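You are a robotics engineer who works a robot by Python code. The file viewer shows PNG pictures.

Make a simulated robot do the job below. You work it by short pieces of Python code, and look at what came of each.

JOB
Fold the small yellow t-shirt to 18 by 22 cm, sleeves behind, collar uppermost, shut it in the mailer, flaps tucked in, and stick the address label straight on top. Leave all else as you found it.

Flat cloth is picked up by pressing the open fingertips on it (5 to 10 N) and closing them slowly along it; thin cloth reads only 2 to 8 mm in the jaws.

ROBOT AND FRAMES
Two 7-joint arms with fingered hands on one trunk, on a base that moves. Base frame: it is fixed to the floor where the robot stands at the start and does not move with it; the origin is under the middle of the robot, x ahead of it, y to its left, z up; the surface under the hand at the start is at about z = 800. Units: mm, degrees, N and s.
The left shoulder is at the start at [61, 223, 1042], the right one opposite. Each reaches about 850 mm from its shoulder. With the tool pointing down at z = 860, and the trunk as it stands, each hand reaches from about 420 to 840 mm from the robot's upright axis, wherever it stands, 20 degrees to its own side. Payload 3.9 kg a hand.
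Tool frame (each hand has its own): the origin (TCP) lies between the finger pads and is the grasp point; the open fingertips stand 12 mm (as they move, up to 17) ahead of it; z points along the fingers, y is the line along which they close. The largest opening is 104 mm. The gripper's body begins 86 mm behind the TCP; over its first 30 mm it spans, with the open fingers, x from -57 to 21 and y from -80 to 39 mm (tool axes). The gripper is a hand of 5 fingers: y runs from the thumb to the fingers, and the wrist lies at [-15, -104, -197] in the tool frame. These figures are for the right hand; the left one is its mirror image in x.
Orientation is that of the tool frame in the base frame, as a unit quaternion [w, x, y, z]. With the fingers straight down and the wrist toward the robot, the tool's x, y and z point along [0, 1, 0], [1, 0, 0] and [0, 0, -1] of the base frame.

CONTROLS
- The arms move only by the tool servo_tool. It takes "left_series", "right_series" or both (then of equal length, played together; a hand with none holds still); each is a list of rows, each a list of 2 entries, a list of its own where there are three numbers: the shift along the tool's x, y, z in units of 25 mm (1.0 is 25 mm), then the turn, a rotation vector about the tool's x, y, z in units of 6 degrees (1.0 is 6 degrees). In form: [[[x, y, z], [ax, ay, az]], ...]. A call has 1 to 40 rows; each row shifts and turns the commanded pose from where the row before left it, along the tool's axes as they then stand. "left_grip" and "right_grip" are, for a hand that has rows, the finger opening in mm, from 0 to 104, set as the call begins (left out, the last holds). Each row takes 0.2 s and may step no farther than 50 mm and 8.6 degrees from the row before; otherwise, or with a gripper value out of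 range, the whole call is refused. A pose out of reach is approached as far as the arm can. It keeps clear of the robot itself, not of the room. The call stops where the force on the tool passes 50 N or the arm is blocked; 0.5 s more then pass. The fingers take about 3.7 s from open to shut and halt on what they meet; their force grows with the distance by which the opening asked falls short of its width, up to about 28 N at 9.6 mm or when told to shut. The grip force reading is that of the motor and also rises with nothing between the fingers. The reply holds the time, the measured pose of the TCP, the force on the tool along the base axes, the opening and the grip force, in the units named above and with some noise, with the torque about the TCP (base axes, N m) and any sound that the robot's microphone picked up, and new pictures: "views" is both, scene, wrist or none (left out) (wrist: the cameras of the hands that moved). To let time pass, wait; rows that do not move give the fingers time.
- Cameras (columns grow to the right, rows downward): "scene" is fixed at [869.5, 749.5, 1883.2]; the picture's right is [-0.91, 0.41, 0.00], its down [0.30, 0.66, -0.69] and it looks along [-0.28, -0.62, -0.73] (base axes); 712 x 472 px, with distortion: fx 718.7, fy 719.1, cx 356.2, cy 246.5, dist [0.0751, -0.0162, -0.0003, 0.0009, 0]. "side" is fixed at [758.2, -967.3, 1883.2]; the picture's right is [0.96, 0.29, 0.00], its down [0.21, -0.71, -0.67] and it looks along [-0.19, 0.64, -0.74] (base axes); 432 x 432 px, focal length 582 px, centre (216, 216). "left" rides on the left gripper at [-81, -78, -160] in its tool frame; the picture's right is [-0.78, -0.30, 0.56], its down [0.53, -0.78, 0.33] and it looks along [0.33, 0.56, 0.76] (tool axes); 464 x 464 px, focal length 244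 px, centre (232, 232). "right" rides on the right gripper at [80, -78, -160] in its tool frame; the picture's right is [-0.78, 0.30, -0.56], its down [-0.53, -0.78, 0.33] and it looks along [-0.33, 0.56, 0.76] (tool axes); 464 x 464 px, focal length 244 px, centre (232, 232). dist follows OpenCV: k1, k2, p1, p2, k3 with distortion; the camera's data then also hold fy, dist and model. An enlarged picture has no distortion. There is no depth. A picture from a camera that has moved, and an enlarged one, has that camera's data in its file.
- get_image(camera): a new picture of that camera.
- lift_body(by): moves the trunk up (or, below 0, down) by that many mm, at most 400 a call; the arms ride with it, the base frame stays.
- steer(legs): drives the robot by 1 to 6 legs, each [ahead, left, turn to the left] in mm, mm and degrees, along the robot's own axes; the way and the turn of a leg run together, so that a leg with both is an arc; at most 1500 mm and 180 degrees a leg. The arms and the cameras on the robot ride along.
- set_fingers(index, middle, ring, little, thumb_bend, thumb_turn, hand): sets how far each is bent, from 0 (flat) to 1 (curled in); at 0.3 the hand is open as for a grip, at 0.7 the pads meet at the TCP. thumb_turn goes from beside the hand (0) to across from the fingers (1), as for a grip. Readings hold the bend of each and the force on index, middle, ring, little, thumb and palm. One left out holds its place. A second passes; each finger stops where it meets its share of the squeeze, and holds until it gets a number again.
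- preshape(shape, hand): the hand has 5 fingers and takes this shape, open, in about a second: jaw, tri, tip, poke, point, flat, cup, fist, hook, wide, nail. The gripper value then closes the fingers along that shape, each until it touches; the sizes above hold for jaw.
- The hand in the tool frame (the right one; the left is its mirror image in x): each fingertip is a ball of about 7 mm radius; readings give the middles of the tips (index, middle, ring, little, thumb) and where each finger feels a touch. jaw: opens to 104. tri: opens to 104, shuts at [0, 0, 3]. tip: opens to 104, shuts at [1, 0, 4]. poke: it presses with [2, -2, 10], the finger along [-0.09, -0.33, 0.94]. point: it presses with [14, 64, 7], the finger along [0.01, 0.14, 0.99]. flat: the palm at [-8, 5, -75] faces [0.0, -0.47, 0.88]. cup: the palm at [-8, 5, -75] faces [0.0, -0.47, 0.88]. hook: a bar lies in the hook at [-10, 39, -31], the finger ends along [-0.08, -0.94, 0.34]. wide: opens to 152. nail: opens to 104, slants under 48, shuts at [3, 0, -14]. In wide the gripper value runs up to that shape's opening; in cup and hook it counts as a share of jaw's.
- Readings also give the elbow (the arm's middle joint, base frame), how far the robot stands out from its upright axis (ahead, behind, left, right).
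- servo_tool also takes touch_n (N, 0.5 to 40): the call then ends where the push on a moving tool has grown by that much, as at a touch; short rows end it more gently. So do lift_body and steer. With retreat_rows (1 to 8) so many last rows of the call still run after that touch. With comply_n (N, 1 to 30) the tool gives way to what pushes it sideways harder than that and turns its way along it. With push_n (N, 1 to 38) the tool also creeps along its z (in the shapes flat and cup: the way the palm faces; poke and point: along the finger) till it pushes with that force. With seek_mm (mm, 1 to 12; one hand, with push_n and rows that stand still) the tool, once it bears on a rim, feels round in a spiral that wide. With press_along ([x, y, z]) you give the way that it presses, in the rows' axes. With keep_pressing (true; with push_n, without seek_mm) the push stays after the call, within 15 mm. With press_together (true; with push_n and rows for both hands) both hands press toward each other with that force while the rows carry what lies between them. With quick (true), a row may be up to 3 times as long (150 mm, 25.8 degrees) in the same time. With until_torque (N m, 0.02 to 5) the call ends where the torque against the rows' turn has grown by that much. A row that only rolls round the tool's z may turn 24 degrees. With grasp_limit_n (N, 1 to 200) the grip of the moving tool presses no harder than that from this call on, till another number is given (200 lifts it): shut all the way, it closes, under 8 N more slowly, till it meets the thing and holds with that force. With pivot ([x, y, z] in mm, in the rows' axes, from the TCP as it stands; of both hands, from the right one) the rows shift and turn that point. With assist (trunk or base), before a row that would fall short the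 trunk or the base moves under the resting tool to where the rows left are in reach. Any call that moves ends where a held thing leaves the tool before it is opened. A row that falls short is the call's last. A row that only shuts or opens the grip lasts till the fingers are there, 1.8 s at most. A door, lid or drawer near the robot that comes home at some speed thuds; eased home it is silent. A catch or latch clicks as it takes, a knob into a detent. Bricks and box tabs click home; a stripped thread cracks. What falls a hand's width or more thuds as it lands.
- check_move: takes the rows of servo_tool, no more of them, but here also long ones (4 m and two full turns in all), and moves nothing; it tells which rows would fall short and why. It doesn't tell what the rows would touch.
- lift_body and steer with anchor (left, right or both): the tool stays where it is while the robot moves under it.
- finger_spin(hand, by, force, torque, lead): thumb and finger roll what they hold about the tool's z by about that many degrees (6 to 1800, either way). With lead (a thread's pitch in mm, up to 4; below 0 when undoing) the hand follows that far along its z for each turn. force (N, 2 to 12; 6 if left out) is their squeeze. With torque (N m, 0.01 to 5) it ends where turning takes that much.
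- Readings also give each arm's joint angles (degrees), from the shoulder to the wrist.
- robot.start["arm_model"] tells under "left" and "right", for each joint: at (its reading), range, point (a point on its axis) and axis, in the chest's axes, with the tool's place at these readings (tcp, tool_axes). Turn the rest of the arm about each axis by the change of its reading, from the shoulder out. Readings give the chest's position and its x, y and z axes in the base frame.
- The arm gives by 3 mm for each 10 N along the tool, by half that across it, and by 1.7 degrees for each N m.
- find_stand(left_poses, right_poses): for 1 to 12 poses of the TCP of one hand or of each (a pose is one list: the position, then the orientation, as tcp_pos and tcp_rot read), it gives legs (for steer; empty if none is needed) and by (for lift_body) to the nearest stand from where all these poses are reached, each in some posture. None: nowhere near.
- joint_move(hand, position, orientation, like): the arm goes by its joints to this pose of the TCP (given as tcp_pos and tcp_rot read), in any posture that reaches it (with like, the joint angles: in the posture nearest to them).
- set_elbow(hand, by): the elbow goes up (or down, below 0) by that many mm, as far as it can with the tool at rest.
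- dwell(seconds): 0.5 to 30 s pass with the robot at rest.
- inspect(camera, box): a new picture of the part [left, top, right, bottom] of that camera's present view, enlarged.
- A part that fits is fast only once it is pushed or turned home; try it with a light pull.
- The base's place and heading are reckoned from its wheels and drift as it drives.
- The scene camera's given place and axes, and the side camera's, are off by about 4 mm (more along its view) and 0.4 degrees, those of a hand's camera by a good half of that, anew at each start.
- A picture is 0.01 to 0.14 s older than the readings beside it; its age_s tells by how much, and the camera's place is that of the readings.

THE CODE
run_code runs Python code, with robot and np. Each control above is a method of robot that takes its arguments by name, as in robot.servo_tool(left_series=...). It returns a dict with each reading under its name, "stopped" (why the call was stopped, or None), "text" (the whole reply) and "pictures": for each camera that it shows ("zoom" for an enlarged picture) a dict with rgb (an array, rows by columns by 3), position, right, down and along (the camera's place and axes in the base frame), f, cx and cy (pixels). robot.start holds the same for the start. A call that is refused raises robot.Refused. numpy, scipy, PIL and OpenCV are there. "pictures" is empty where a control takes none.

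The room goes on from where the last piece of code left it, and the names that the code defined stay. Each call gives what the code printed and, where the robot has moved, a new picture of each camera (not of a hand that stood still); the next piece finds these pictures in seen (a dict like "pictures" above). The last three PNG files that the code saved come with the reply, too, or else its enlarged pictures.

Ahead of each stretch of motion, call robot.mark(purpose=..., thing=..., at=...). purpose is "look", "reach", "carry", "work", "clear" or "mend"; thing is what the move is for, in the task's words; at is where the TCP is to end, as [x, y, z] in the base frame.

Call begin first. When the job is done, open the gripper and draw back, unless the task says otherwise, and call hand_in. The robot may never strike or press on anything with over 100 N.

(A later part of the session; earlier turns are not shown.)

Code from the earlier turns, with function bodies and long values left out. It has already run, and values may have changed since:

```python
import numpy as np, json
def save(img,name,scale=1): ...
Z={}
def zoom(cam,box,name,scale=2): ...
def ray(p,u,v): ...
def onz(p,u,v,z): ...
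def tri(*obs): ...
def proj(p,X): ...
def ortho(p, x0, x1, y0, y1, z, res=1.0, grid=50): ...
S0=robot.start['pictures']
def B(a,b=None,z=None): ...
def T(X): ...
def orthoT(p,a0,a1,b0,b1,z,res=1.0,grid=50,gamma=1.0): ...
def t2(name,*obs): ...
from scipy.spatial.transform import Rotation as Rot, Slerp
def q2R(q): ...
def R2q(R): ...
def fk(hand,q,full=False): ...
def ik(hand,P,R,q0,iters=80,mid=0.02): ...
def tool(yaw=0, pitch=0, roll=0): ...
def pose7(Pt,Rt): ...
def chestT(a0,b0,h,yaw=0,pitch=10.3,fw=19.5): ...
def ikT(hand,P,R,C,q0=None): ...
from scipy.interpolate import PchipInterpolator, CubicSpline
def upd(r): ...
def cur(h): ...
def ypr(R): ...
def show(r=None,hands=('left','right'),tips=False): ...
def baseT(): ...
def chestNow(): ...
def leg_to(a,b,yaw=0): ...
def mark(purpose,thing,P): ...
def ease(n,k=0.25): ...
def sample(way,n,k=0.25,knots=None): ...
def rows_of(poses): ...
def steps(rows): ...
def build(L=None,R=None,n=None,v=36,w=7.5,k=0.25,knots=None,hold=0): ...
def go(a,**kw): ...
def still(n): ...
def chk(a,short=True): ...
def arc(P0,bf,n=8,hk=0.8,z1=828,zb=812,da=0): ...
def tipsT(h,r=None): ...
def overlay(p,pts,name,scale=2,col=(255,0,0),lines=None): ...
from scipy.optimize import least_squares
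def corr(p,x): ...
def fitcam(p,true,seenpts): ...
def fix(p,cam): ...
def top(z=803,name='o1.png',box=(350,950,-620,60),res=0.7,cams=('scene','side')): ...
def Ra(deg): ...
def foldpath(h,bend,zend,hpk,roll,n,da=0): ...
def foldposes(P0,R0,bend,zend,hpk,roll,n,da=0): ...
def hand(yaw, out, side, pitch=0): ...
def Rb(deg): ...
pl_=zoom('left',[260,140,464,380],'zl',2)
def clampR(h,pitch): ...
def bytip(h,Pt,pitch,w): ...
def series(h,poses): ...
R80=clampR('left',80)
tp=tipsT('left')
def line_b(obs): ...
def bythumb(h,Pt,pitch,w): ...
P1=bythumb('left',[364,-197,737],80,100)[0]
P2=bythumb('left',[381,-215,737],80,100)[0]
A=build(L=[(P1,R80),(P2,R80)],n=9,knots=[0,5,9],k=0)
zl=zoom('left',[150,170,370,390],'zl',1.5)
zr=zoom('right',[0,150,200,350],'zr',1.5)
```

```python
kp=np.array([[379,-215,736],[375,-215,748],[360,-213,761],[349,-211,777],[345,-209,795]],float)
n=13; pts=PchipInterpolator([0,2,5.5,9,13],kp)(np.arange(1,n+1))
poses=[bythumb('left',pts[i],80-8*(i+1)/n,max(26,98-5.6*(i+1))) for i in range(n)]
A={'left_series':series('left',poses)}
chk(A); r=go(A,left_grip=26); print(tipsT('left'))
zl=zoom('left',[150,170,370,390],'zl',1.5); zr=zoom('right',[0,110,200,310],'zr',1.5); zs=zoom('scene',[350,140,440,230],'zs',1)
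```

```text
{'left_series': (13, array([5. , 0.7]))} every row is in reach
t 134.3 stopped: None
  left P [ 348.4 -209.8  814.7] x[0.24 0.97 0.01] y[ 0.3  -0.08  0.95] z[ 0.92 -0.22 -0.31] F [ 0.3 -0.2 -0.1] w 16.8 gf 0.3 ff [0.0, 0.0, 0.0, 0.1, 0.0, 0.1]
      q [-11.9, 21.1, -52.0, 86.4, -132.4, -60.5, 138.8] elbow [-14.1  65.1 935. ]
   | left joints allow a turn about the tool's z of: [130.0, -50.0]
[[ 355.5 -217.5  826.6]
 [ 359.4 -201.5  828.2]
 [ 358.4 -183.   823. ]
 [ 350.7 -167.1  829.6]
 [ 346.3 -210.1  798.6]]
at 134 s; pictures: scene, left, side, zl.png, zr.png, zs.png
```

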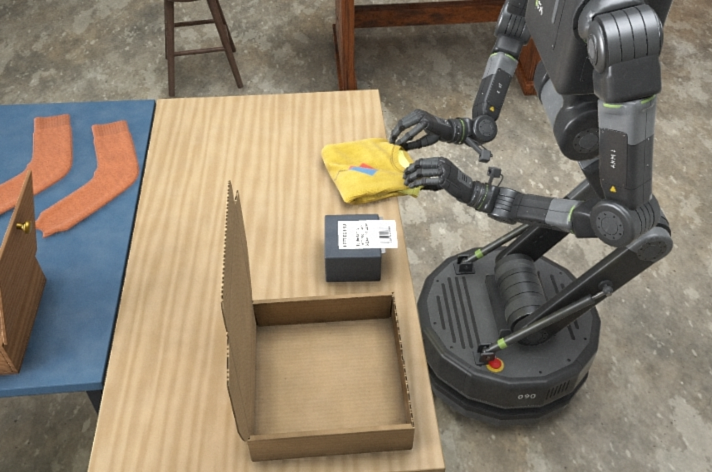

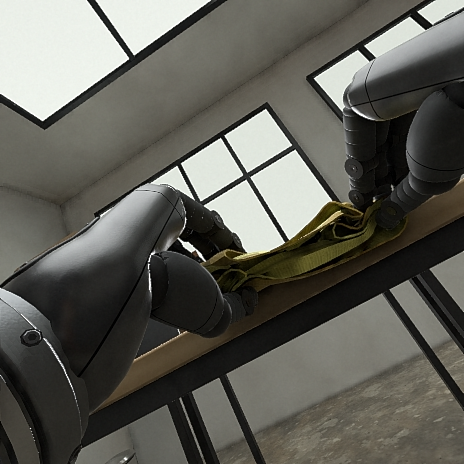

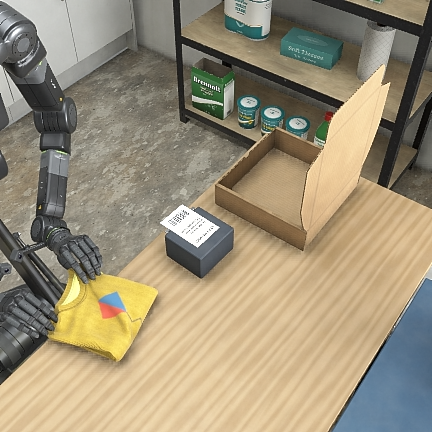

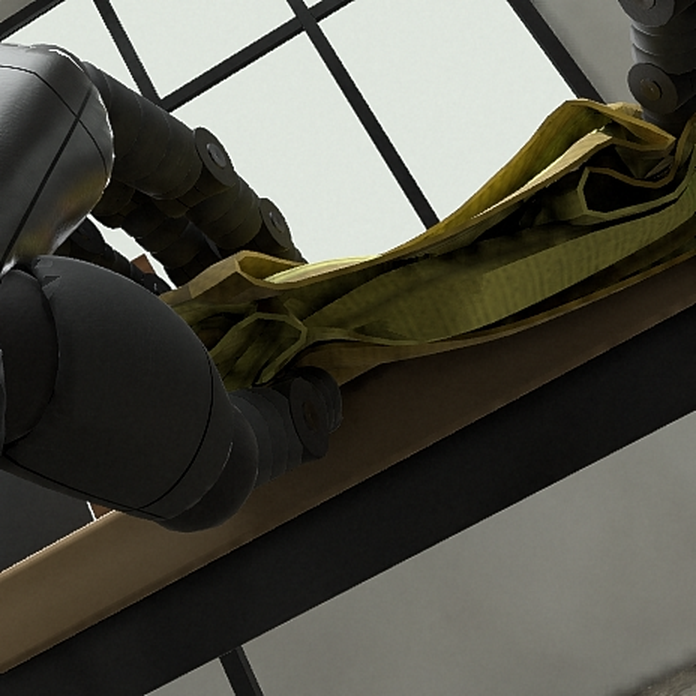

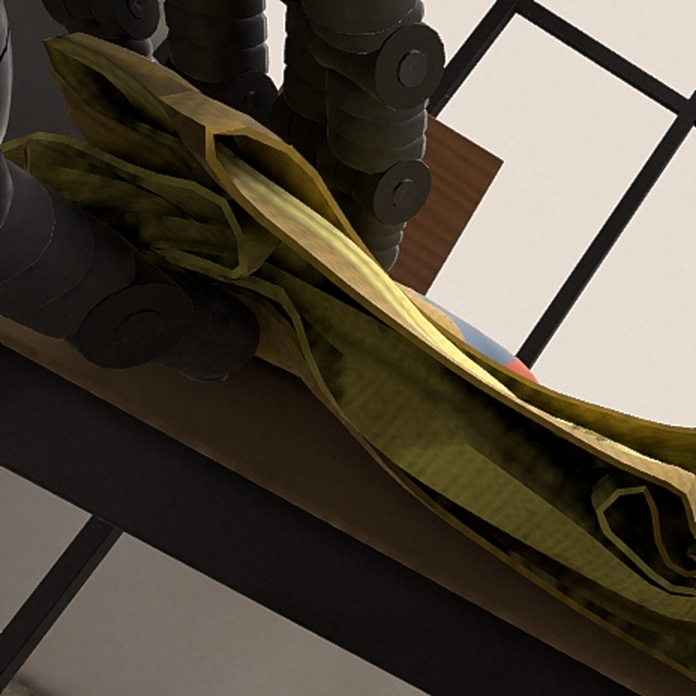

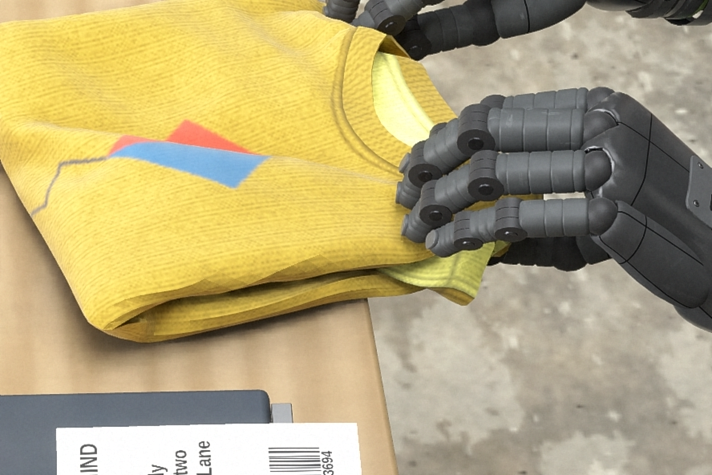

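```python
r=go({'left_series':still(5)},left_grip=0); print(tipsT('left'),r['left_bend'])
zl=zoom('left',[150,170,370,390],'zl',1.5); zr=zoom('right',[0,110,200,310],'zr',1.5)
_=top(z=815,box=(280,680,-470,-60),res=0.45,cams=('side',))
```

```text
t 136.1 stopped: None
  left P [ 348.4 -209.9  815. ] x[0.24 0.97 0.01] y[ 0.3  -0.08  0.95] z[ 0.92 -0.22 -0.31] F [ 0.6 -0.6  0.7] w 3.7 gf 27.8 ff [0.1, 0.1, 0.0, 0.0, 0.0, 0.0]
      q [-11.9, 21.1, -52.1, 86.3, -132.5, -60.6, 138.8] elbow [-14.1  65.1 935. ]
   | left joints allow a turn about the tool's z of: [130.0, -50.0]
[[ 349.6 -224.3  818.8]
 [ 359.8 -200.6  825.1]
 [ 357.2 -184.2  820.4]
 [ 349.3 -165.8  824. ]
 [ 348.  -209.9  808.6]] [0.7, 0.66, 0.7, 0.71, 0.67, 1.0]
at 136 s; pictures: scene, left, side, zl.png, zr.png, top_side.png
```

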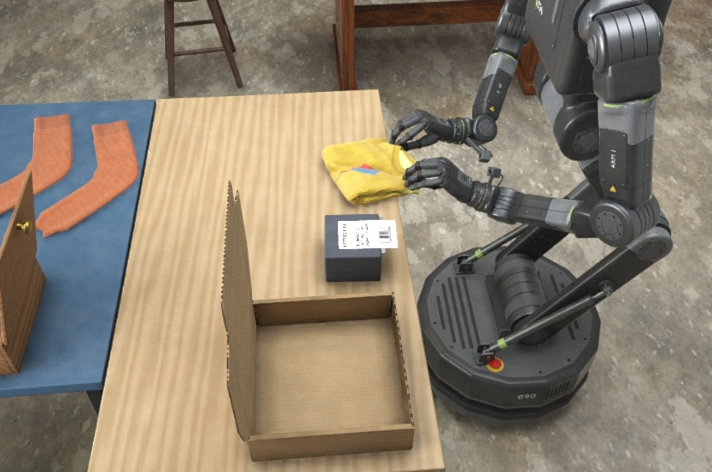

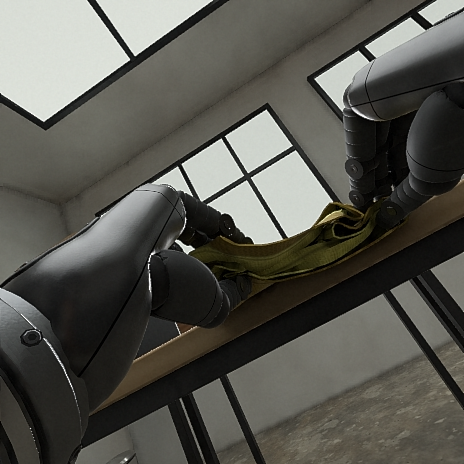

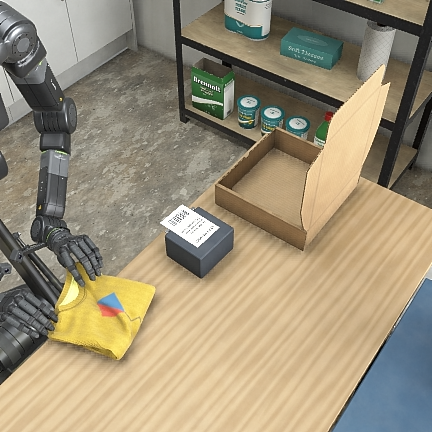

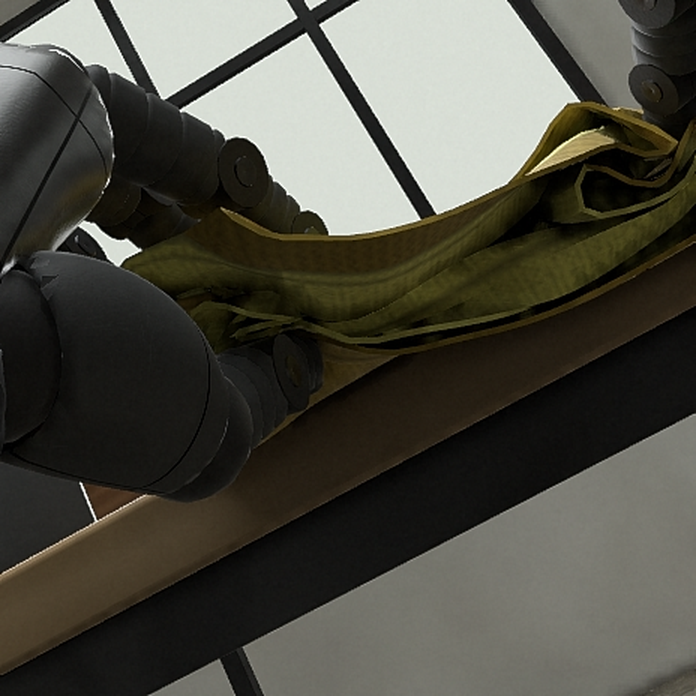

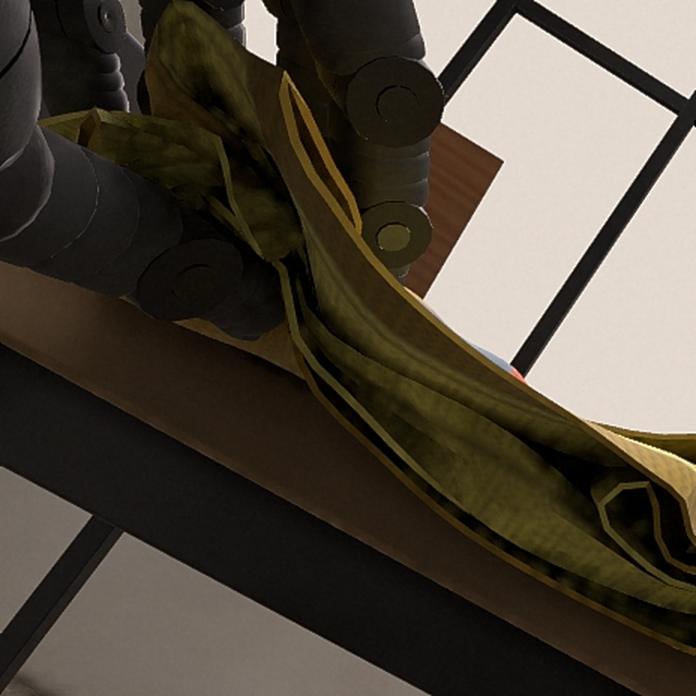

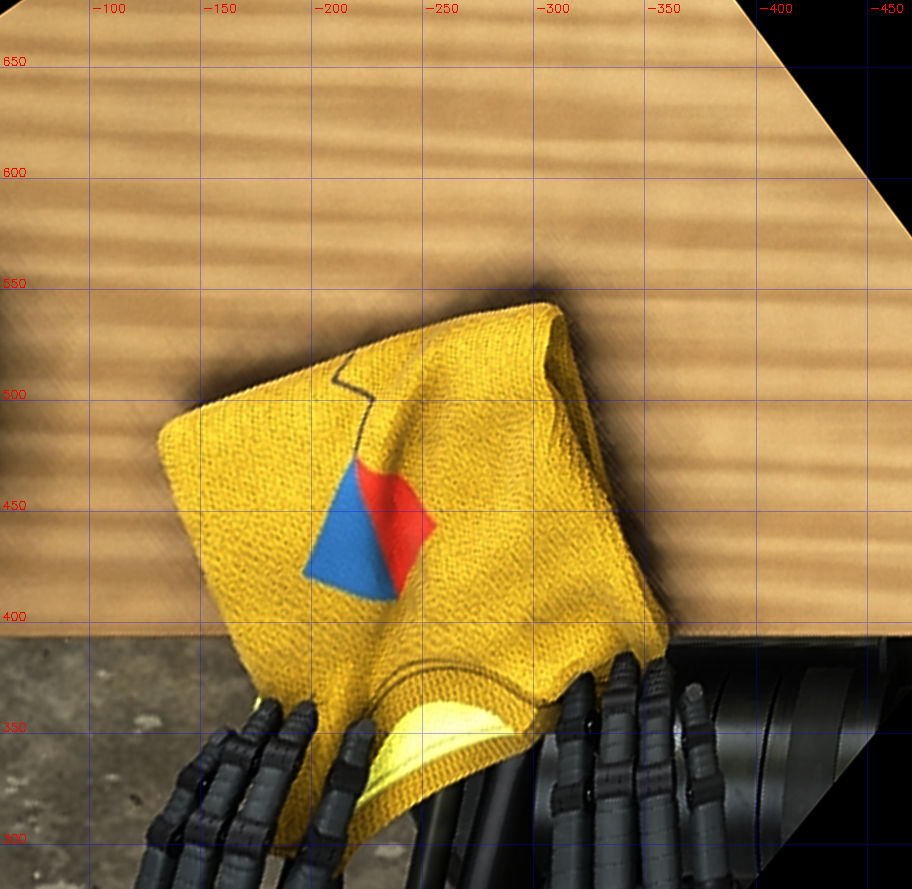

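```python
def Rz(deg): return Rot.from_euler('z',deg,degrees=True).as_matrix()
PL,RLg=cur('left');PR,RRg=cur('right')
def pair(G,el,dp,turn=19,sep=122,stag=24):
    # G: middle of the grips; el: slope of the cloth at the grips (0 flat, 90 hanging); dp: change of pitch
    e=np.array([-np.cos(np.radians(el)),0,np.sin(np.radians(el))]); Q=Rz(19-turn); G=np.array(G,float)
    return (G+Q@(np.array([0,sep/2,0])-stag/2*e),Rb(dp)@Rz(-turn)@RLg),(G+Q@(np.array([0,-sep/2,0])+stag/2*e),Rb(dp)@RRg)
W_=[pair([362,-270,850],12,-3,6),pair([410,-266,945],55,-16,19),pair([450,-262,1030],85,-25,19),pair([465,-262,1080],90,-27,19)]
for w in W_: print(w[0][0],w[1][0])
A=build(L=[w[0] for w in W_],R=[w[1] for w in W_],n=16,knots=[0,1.6,5,8,10],k=0.25)
chk(A)
mark('carry','small yellow t-shirt',[500,368,875])
r=go(A)
zoom('side',[20,230,200,410],'zd',2); zoom('scene',[280,20,450,220],'zs',1.5)
```

```text
[ 359.7 -207.9  847.5] [ 364.3 -332.1  852.5]
[ 416.9 -205.   935.2] [ 403.1 -327.   954.8]
[ 451. -201. 1018.] [ 449. -323. 1042.]
[ 465. -201. 1068.] [ 465. -323. 1092.]
{'left_series': (16, array([26.2,  4.3])), 'right_series': (16, array([27.4,  3. ]))} every row is in reach
t 141.0 stopped: None
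  left P [ 466.3 -200.4 1067.4] x[ 0.48  0.84 -0.24] y[ 0.66 -0.17  0.73] z[ 0.57 -0.51 -0.64] F [-0.5 -1.  -0.1] w 0.0 gf 28.3 ff [0.1, 0.0, 0.1, 0.0, 0.0, 0.0]
      q [31.7, 50.0, -53.6, 134.0, -12.1, -40.9, 78.9] elbow [ 166.3  201.  1058. ]
  right P [ 465.9 -322.3 1091.4] x[-0.22  0.97  0.11] y[0.75 0.09 0.66] z[ 0.63  0.23 -0.75] F [-0.   0.6 -0.2] w 0.0 gf 28.5 ff [0.1, 0.0, 0.0, 0.0, 0.1, 0.0]
      q [29.6, 27.5, -45.0, 139.0, -9.3, -76.5, 51.9] elbow [ 193.3 -624.6  989. ]
   | left joints allow a turn about the tool's z of: [310.0, -90.0]
   | right joints allow a turn about the tool's z of: [70.0, -330.0]
at 141 s; pictures: scene, right, left, side, zd.png, zs.png
```

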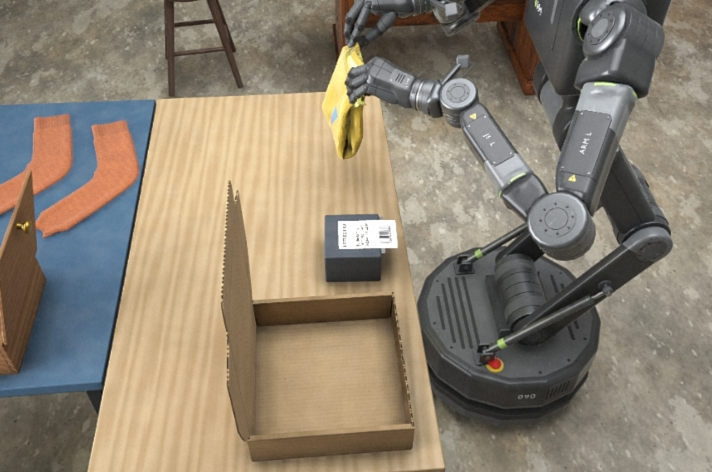

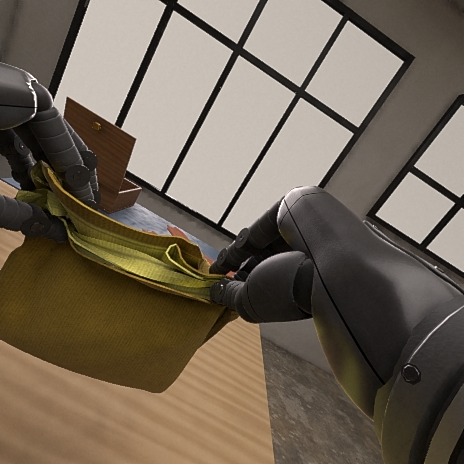

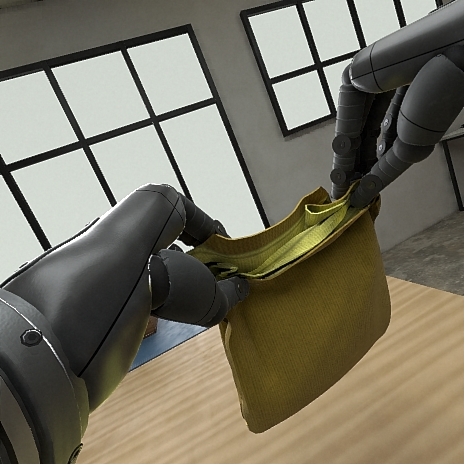

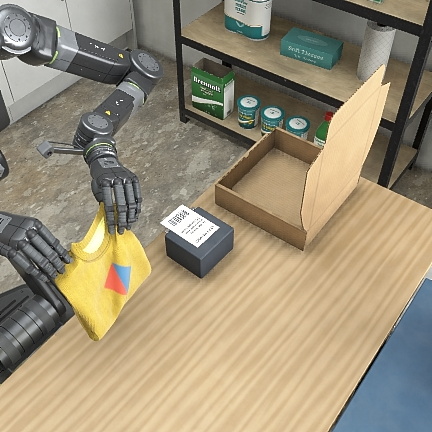

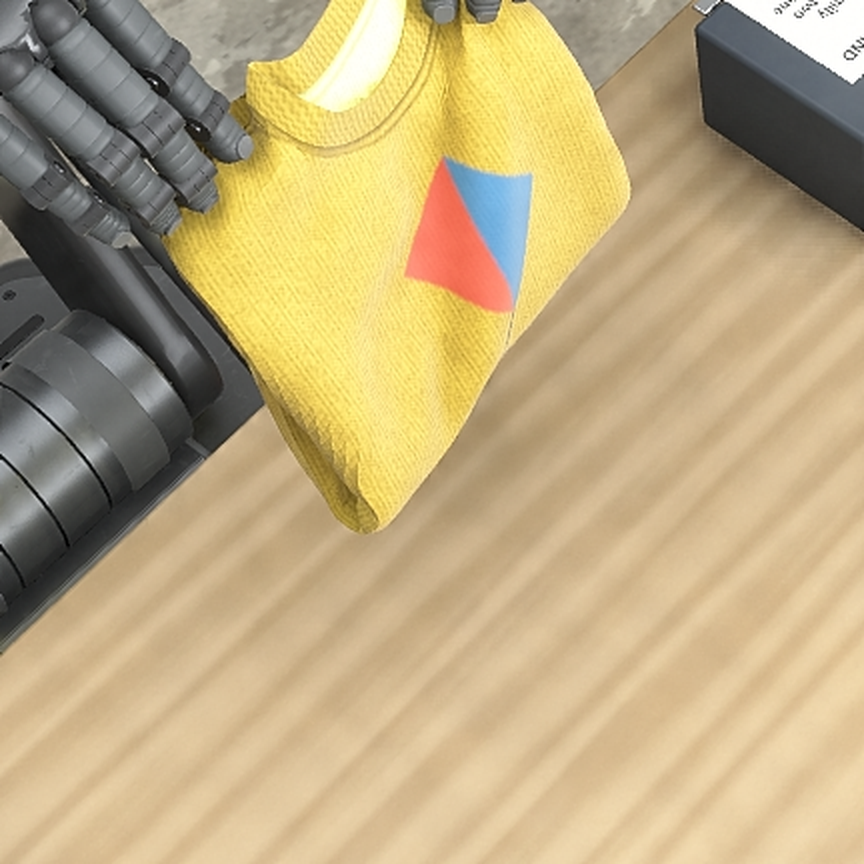

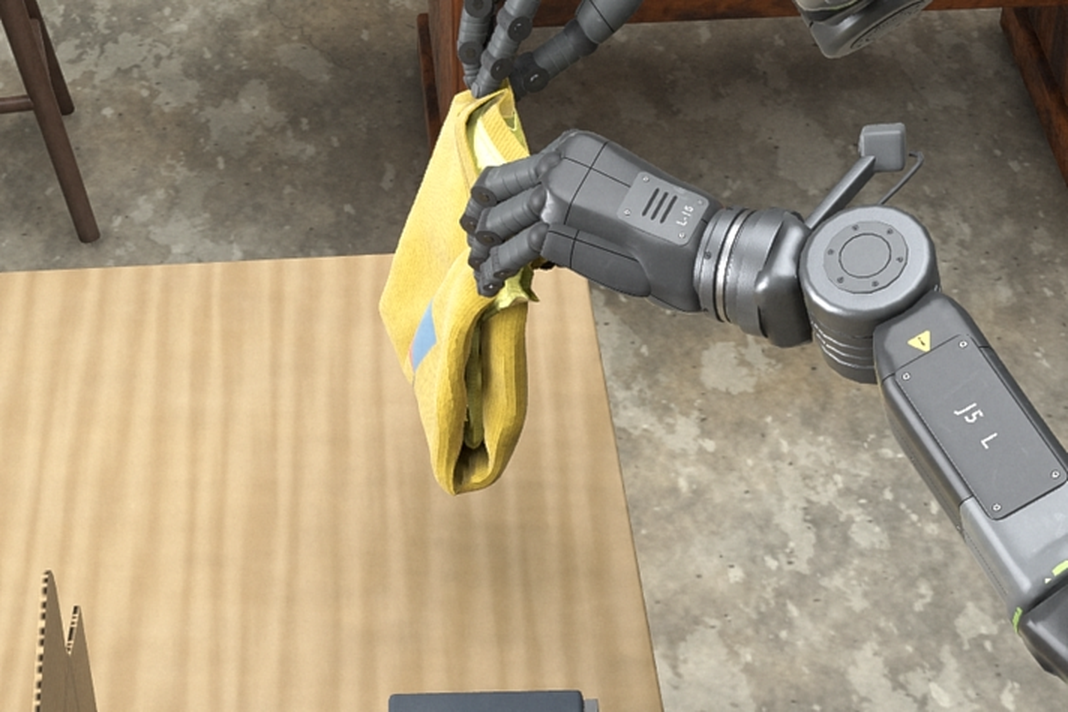

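```python
zs,zd=fix(Z['zs'],'scene'),fix(Z['zd'],'side')
bl_=t2('bottom L',(zs,460/1.5,492/1.5),(zd,626/2,195/2)); br_=t2('bottom R',(zs,383/1.5,305/1.5),(zd,370/2,530/2))
if min(bl_[2],br_[2])>895:
    a0,b0,y0=baseT()
    r=upd(robot.steer(legs=[leg_to(40,b0+570,0)])); show(); print(baseT())
```

```text
bottom L T [ 502.3 -157.4  921.2] err [3.3, 3.3]
bottom R T [ 535.4 -340.4  926.2] err [0.4, 0.4]
t 144.9 stopped: None
  left P [ 487.8  372.9 1067.2] x[ 0.5   0.83 -0.24] y[ 0.66 -0.18  0.73] z[ 0.57 -0.52 -0.64] F [-0.3 -0.7 -0.1] w 0.0 gf 28.2 ff [0.1, 0.0, 0.0, 0.0, 0.0, 0.0]
      q [31.6, 50.0, -53.7, 134.0, -12.1, -40.9, 78.9] elbow [ 192.9  780.  1057. ]
  right P [ 486.1  251.  1091.4] x[-0.21  0.97  0.11] y[0.75 0.08 0.66] z[ 0.63  0.22 -0.75] F [ 0.1  0.6 -0.1] w 0.0 gf 27.6 ff [0.1, 0.0, 0.1, 0.0, 0.1, 0.1]
      q [29.5, 27.6, -45.0, 139.1, -9.3, -76.6, 51.8] elbow [209.8 -47.1 990. ]
(np.float64(46.459948532515995), np.float64(318.81727240279184), -1.1000000000000014)
at 145 s; pictures: scene, right, left, side
```

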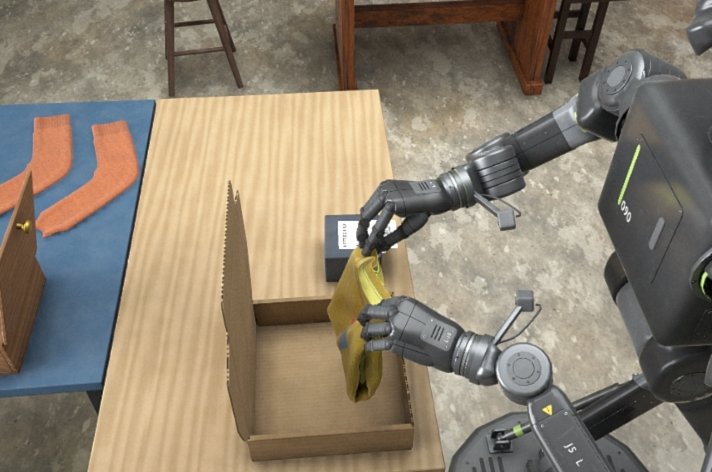

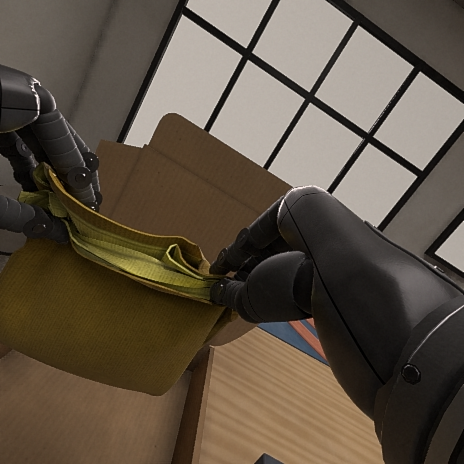

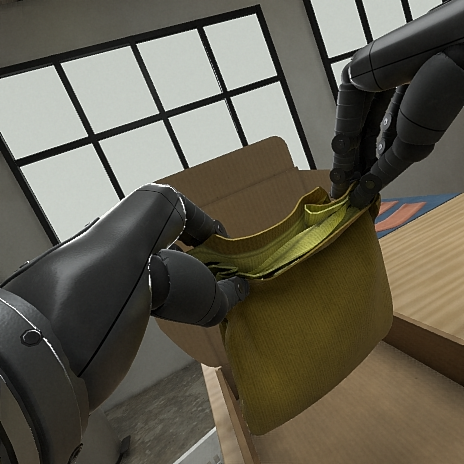

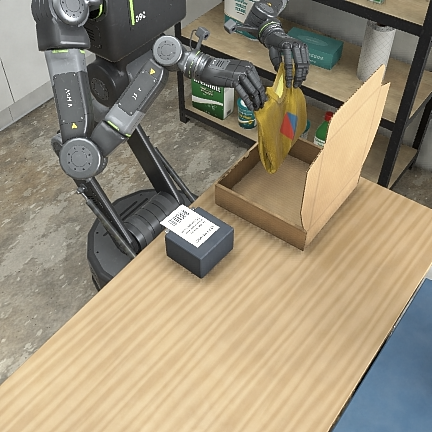

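```python
IL=robot.get_image(camera='left')['pictures']['left']; IR=robot.get_image(camera='right')['pictures']['right']
def boxlines(a0=432,a1=692,b0=166,b1=443,zt=866):
    L=[[(a0,b0,zt),(a1,b0,zt),(a1,b1,zt),(a0,b1,zt),(a0,b0,zt)],[(a0,b0+9,zt),(a1,b0+9,zt)],[(a0,b1-9,zt),(a1,b1-9,zt)],
       [(a1,b0+9,803),(a1,b1-9,803)],[(a1,b0+10,zt),(a1,b0+10,1122),(a1,b1-13,1122),(a1,b1-13,zt)],[(a1,b0+8,1116),(a1,118+b0-166,1094),(a1,117+b0-166,977)],[(a1,b1-12,1116),(a1,491+b0-166,1094),(a1,491+b0-166,977)],[(a1,b0+30,1184),(a1,b1-30,1184)]]
    return L
overlay(IL,None,'o1.png',2,lines=boxlines()); overlay(IR,None,'o2.png',2,lines=boxlines())
```

```text
at 146 s; pictures: o1.png, o2.png
```

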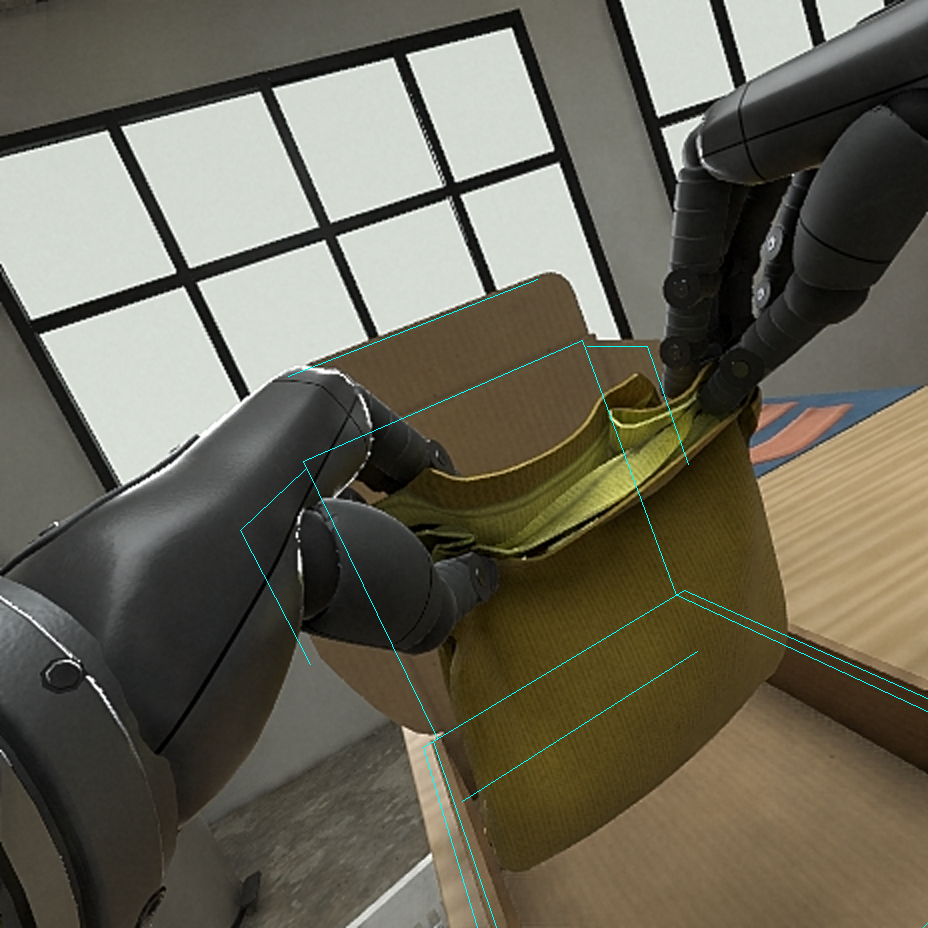

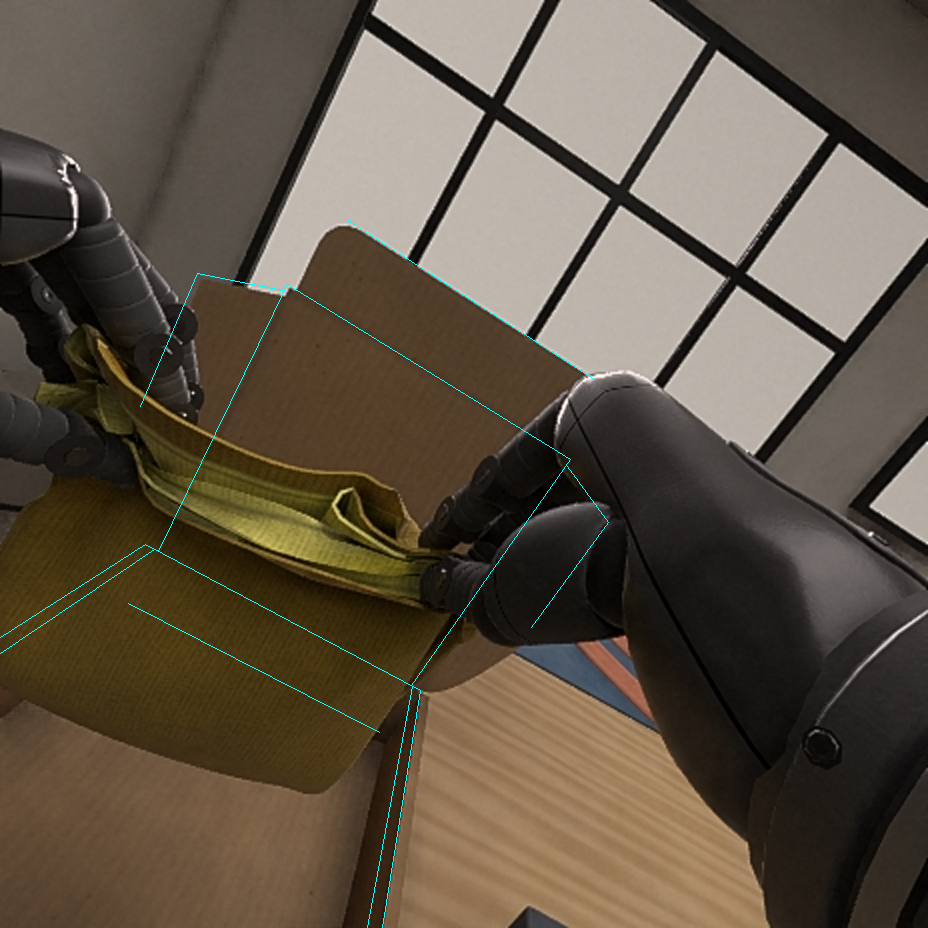

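```python
def fitbox(pts,lines=(),x0=None,freez=False):
    c=np.array([562,304.5,0])
    def tf(x,P): return (np.array(P,float)-c)@Rz(x[2]).T+c+[x[0],x[1],x[3] if freez else 0]
    def f(x):
        e=[]
        for p,uv,P in pts: e+=list(proj(p,B(tf(x,[P])))[0]-uv)
        for p,uv,P in lines:
            q=proj(p,B(tf(x,P))); d=(q[1]-q[0])/np.linalg.norm(q[1]-q[0]); w=np.array(uv)-q[0]; e.append(d[0]*w[1]-d[1]*w[0])
        return np.r_[e,x[2]/1.0,x[3]/3]
    s=least_squares(f,np.zeros(4)); print('da,db,yaw,dz',np.round(s.x,2).tolist(),'res px',np.round(s.fun,1)); return s.x
h=lambda u,v:np.array([u,v])/2
pts=[(IL,h(593,335),(692,176,1122)),(IR,h(290,288),(692,430,1122)),(IR,h(200,280),(692,491,1094)),(IR,h(428,697),(692,166,866))]
RO=[(432,166,866),(692,166,866)];RI=[(432,175,866),(692,175,866)]
lines=[(IL,h(800,630),RO),(IL,h(927,688),RO),(IR,h(393,927),RO),(IR,h(376,927),RI),(IL,h(485,927),[(432,443,866),(692,443,866)])]
x=fitbox(pts,lines)
```

```text
da,db,yaw,dz [-6.33, -5.82, -0.11, 0.0] res px [-0.2  0.8  0.9  0.1  0.5 -1.6 -1.1  0.9  2.3  0.7  0.4 -0.6 -1.7 -0.1
  0. ]
at 146 s; pictures: none, as the robot has not moved
```

```python
W_=[pair([560,298,1040],90,-28,20,stag=28),pair([592,294,972],88,-30,21,stag=30),pair([572,294,925],62,-29,21,stag=30),pair([540,294,893],42,-27,21,stag=30),pair([519,294,874],30,-25,21,stag=30)]
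for w in W_: print(w[0][0],w[1][0])
A=build(L=[w[0] for w in W_],R=[w[1] for w in W_],n=18,knots=[0,3,6,9,11.5,13.5],k=0.2)
chk(A)
r=go(A)
zd=zoom('side',[200,100,340,260],'zd',2); zs=zoom('scene',[215,275,435,472],'zs',1.5)
```

```text
[ 561.1  359.  1026. ] [ 558.9  237.  1054. ]
[594.7 354.9 957. ] [589.3 233.1 987. ]
[581.2 354.7 911.8] [562.8 233.3 938.2]
[553.3 354.6 883. ] [526.7 233.4 903. ]
[534.1 354.5 866.5] [503.9 233.5 881.5]
{'left_series': (18, array([25.8,  0.8])), 'right_series': (18, array([24.6,  0.8]))} every row is in reach
t 150.7 stopped: None
  left P [534.7 356.  867.1] x[ 0.52  0.82 -0.24] y[ 0.63 -0.18  0.75] z[ 0.58 -0.54 -0.61] F [-0.6 -1.   0.1] w 0.0 gf 28.1 ff [0.1, 0.1, 0.0, 0.0, 0.0, 0.1]
      q [4.9, 21.7, -32.1, 95.8, -38.1, -0.2, 72.6] elbow [105.6 651.4 935. ]
  right P [503.7 234.6 882.1] x[-0.22  0.97  0.1 ] y[0.72 0.09 0.69] z[ 0.66  0.22 -0.72] F [0.5 0.7 0.3] w 0.0 gf 27.8 ff [0.0, 0.0, 0.1, 0.1, 0.1, 0.0]
      q [0.8, 24.5, -37.8, 111.6, -41.6, -31.5, 67.7] elbow [ 71.3 -29.4 938. ]
   | left joints allow a turn about the tool's z of: [280.0, -60.0]
   | right joints allow a turn about the tool's z of: [40.0, -130.0]
at 151 s; pictures: scene, right, left, side, zd.png, zs.png
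```

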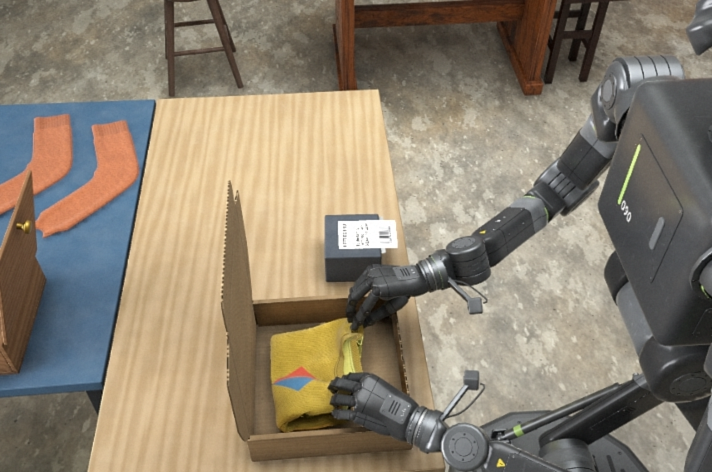

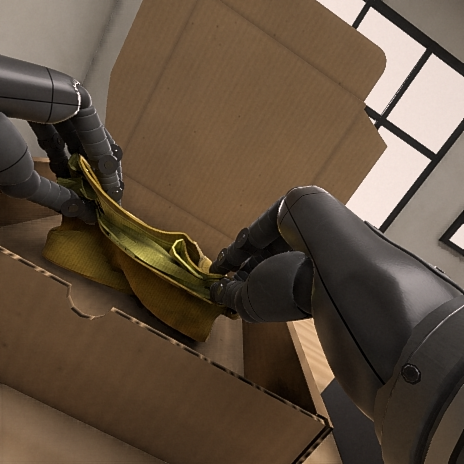

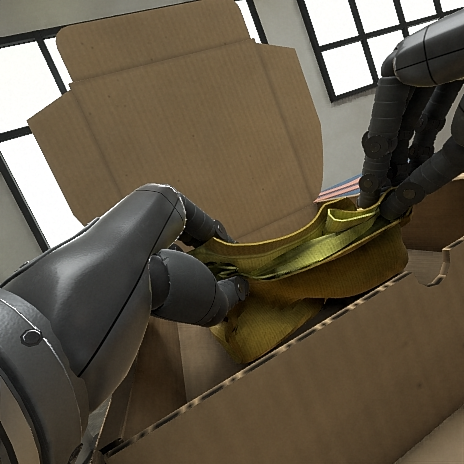

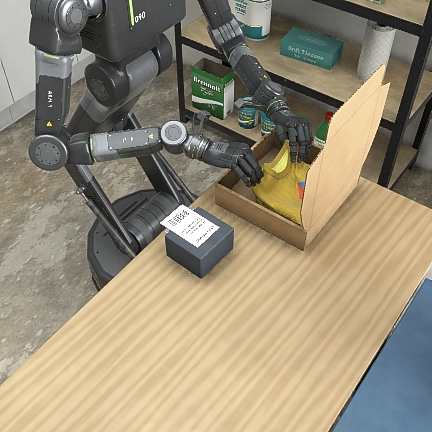

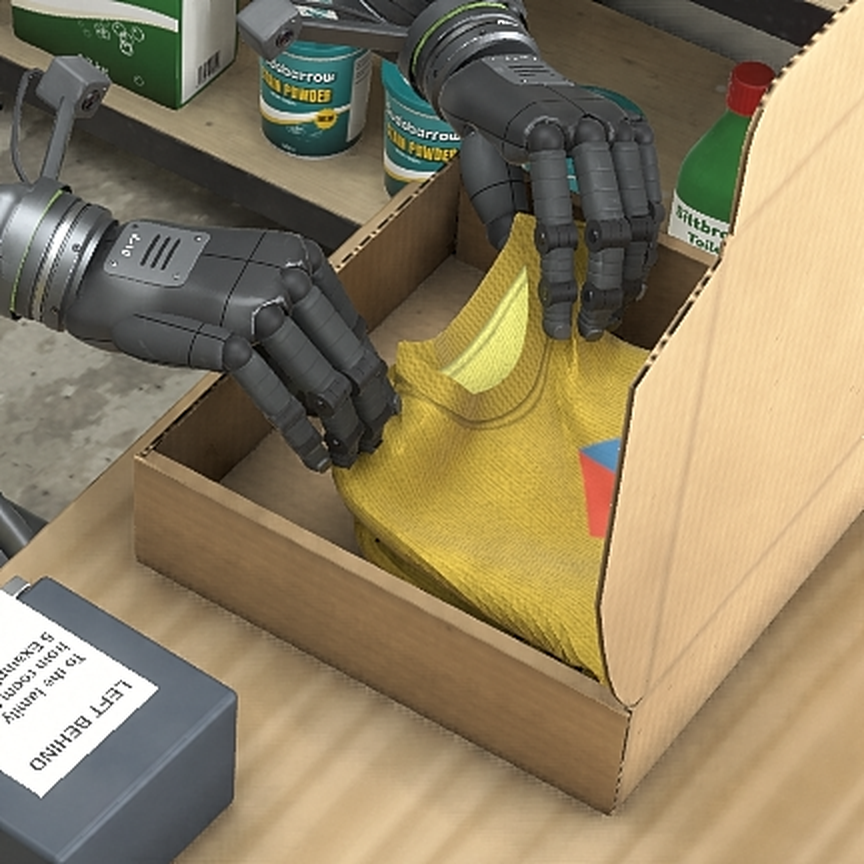

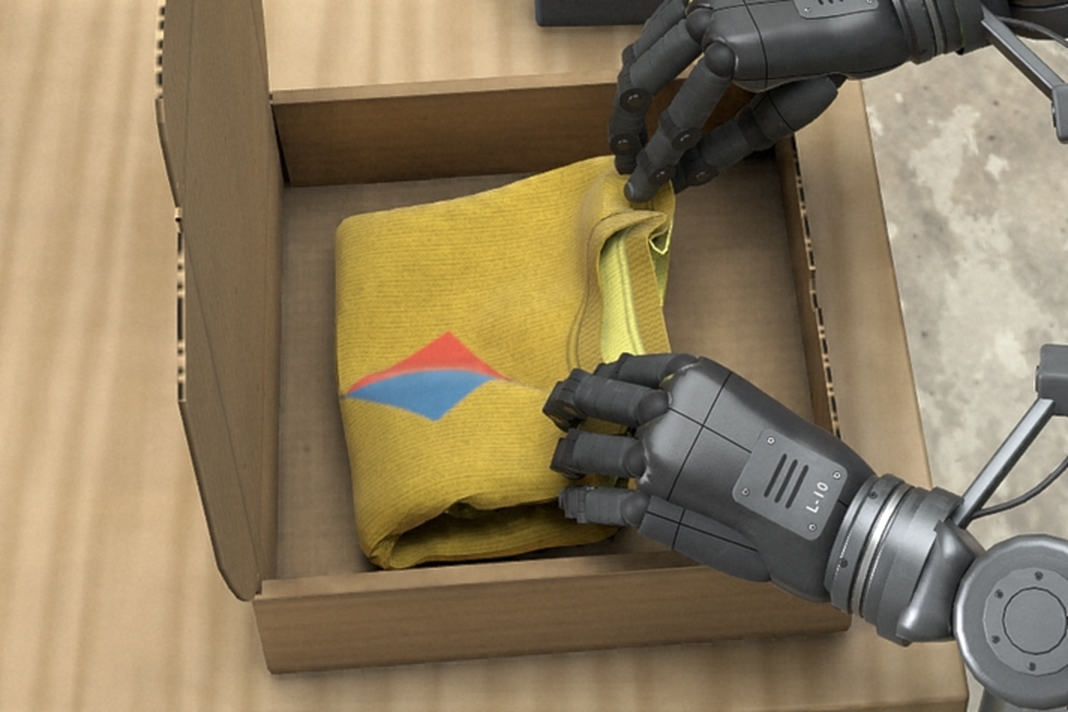

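```python
zs=Z['zs']; zd=Z['zd']
im=orthoT(zs,400,720,140,470,820,0.36,grid=20,gamma=0.8); save(im,'o1.png')
t2('kite far',(zs,341/1.5,397/1.5),(S0['side'],0,0)) if 0 else None
t2('kite right',(zs,448/1.5,332/1.5),(zd,592/2,537/2))
t2('kite near',(zs,511/1.5,380/1.5),(zd,581/2,447/2))
t2('R collar tip',(zs,669/1.5,213/1.5),(zd,400/2,342/2))
zl=zoom('left',[190,170,440,400],'zl',2); zr=zoom('right',[20,140,270,370],'zr',2)
```

```text
kite right T [607.1 285.5 820.5] err [4.2, 4.2]
kite near T [577.5 322.5 832.5] err [3.9, 3.9]
R collar tip T [500.3 276.4 892.6] err [4.6, 4.6]
at 151 s; pictures: o1.png, zl.png, zr.png
```

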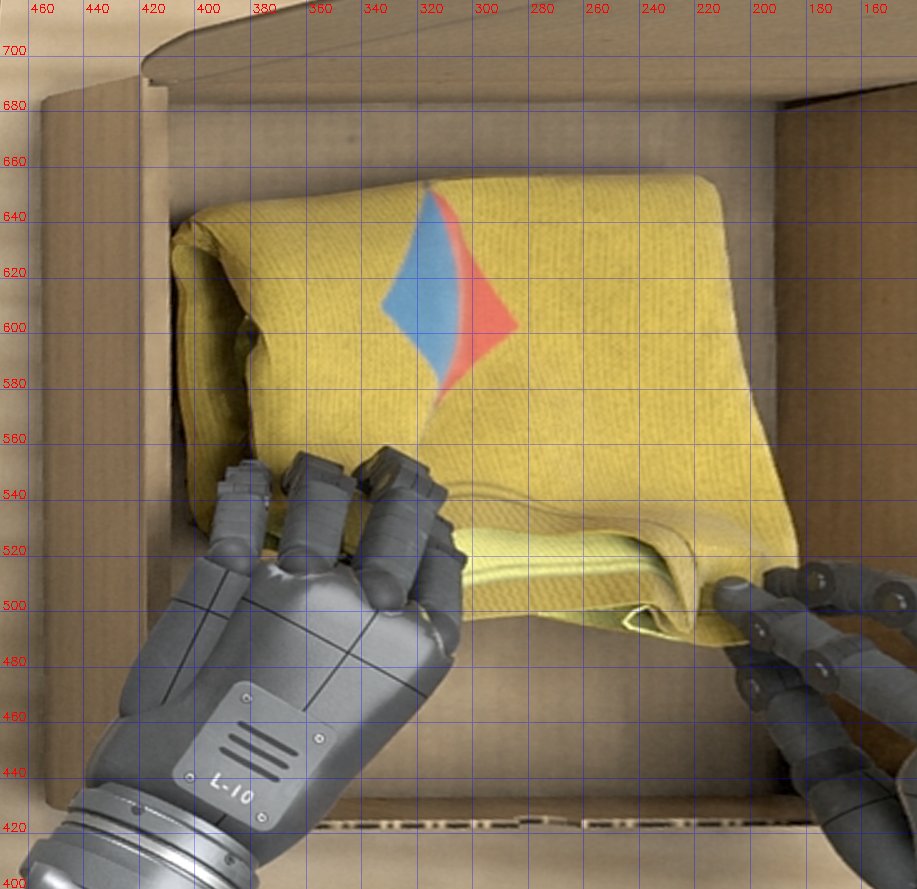

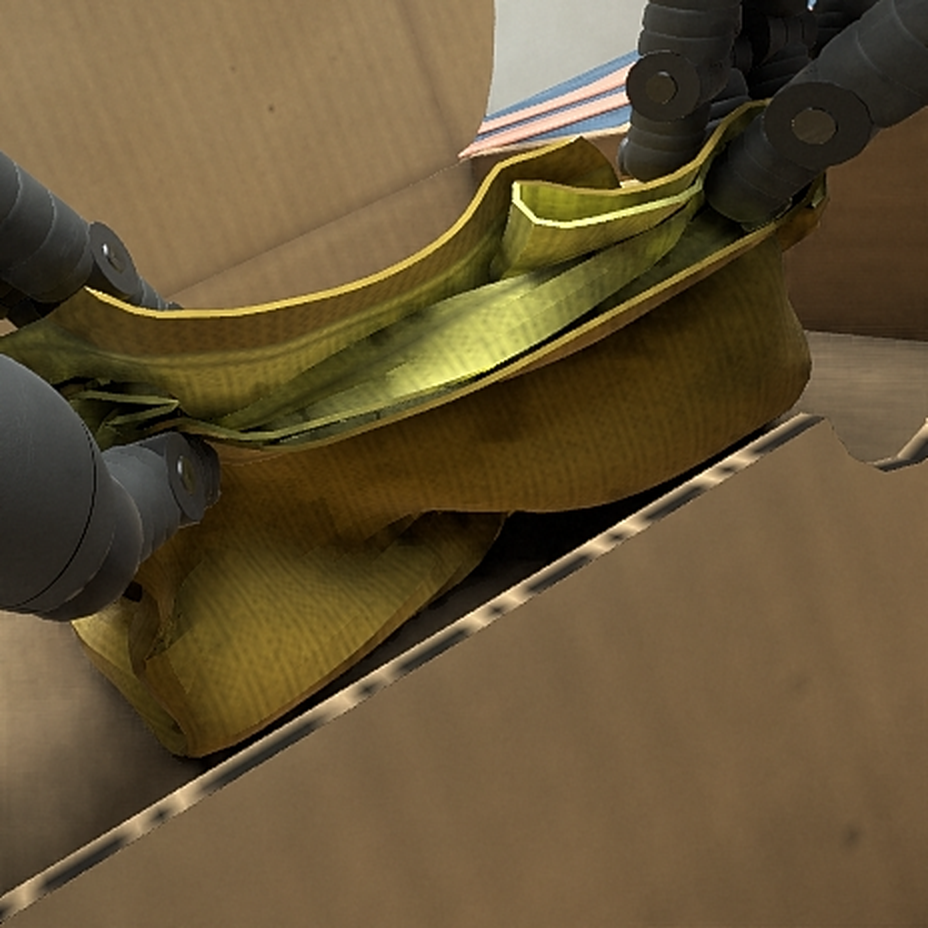

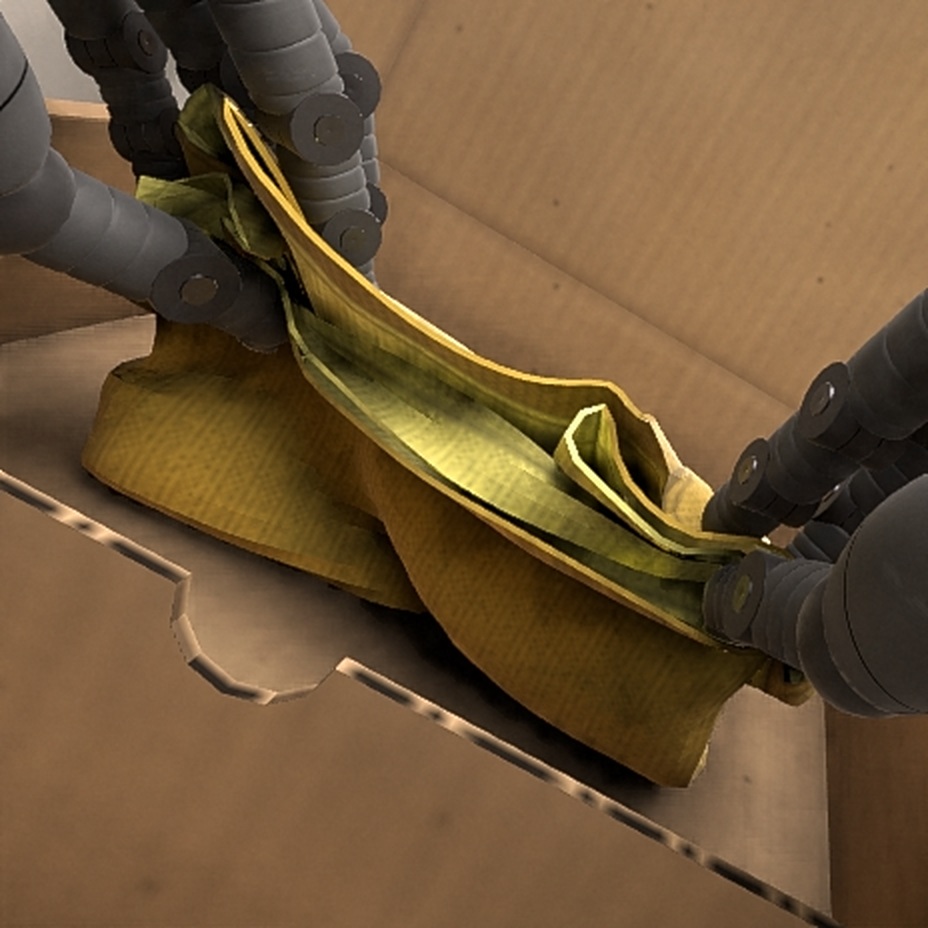

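```python
def pair2(G,el,dp,tw=0,dpl=0,stag=28):
    (pl,Rl),(pr,Rr)=pair(G,el,dp,20,stag=stag)
    return (pl+[tw/2,0,0],Rb(dpl)@Rl),(pr-[tw/2,0,0],Rr)
W_=[pair2([552,294,925],55,-26,4,3),pair2([596,293,985],85,-27,14,8),pair2([630,293,972],90,-28,20,10),pair2([630,293,945],85,-28,20,10)]
A=build(L=[w[0] for w in W_],R=[w[1] for w in W_],n=13,knots=[0,3,6.5,9,11],k=0.15)
chk(A)
mark('mend','small yellow t-shirt',[525,355,868])
r=go(A)
zs=zoom('scene',[215,275,435,472],'zs',1.5); zl=zoom('left',[190,200,440,464],'zl',1.5); zr=zoom('right',[0,170,270,440],'zr',1.5)
```

```text
{'left_series': (13, array([23.6,  1.1])), 'right_series': (13, array([25.6,  0.4]))} every row is in reach
t 154.6 stopped: None
  left P [641.2 354.7 931.2] x[ 0.52  0.84 -0.16] y[ 0.53 -0.18  0.83] z[ 0.66 -0.52 -0.54] F [-0.3 -0.9  0.1] w 0.0 gf 28.3 ff [0.0, 0.0, 0.0, 0.0, 0.0, 0.1]
      q [21.3, 17.6, -32.2, 83.3, -39.9, 2.9, 74.7] elbow [192.9 627.8 953. ]
  right P [617.9 232.7 958.9] x[-0.22  0.97  0.12] y[0.76 0.09 0.65] z[ 0.62  0.23 -0.75] F [ 0.2  0.8 -0.2] w 0.0 gf 28.0 ff [0.0, 0.0, 0.0, 0.1, 0.0, 0.0]
      q [27.0, 25.8, -42.9, 103.3, -13.2, -40.5, 57.0] elbow [201.  -37.5 980. ]
   | left joints allow a turn about the tool's z of: [280.0, -60.0]
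   | right joints allow a turn about the tool's z of: [60.0, -320.0]
at 155 s; pictures: scene, right, left, side, zs.png, zl.png, zr.png
```

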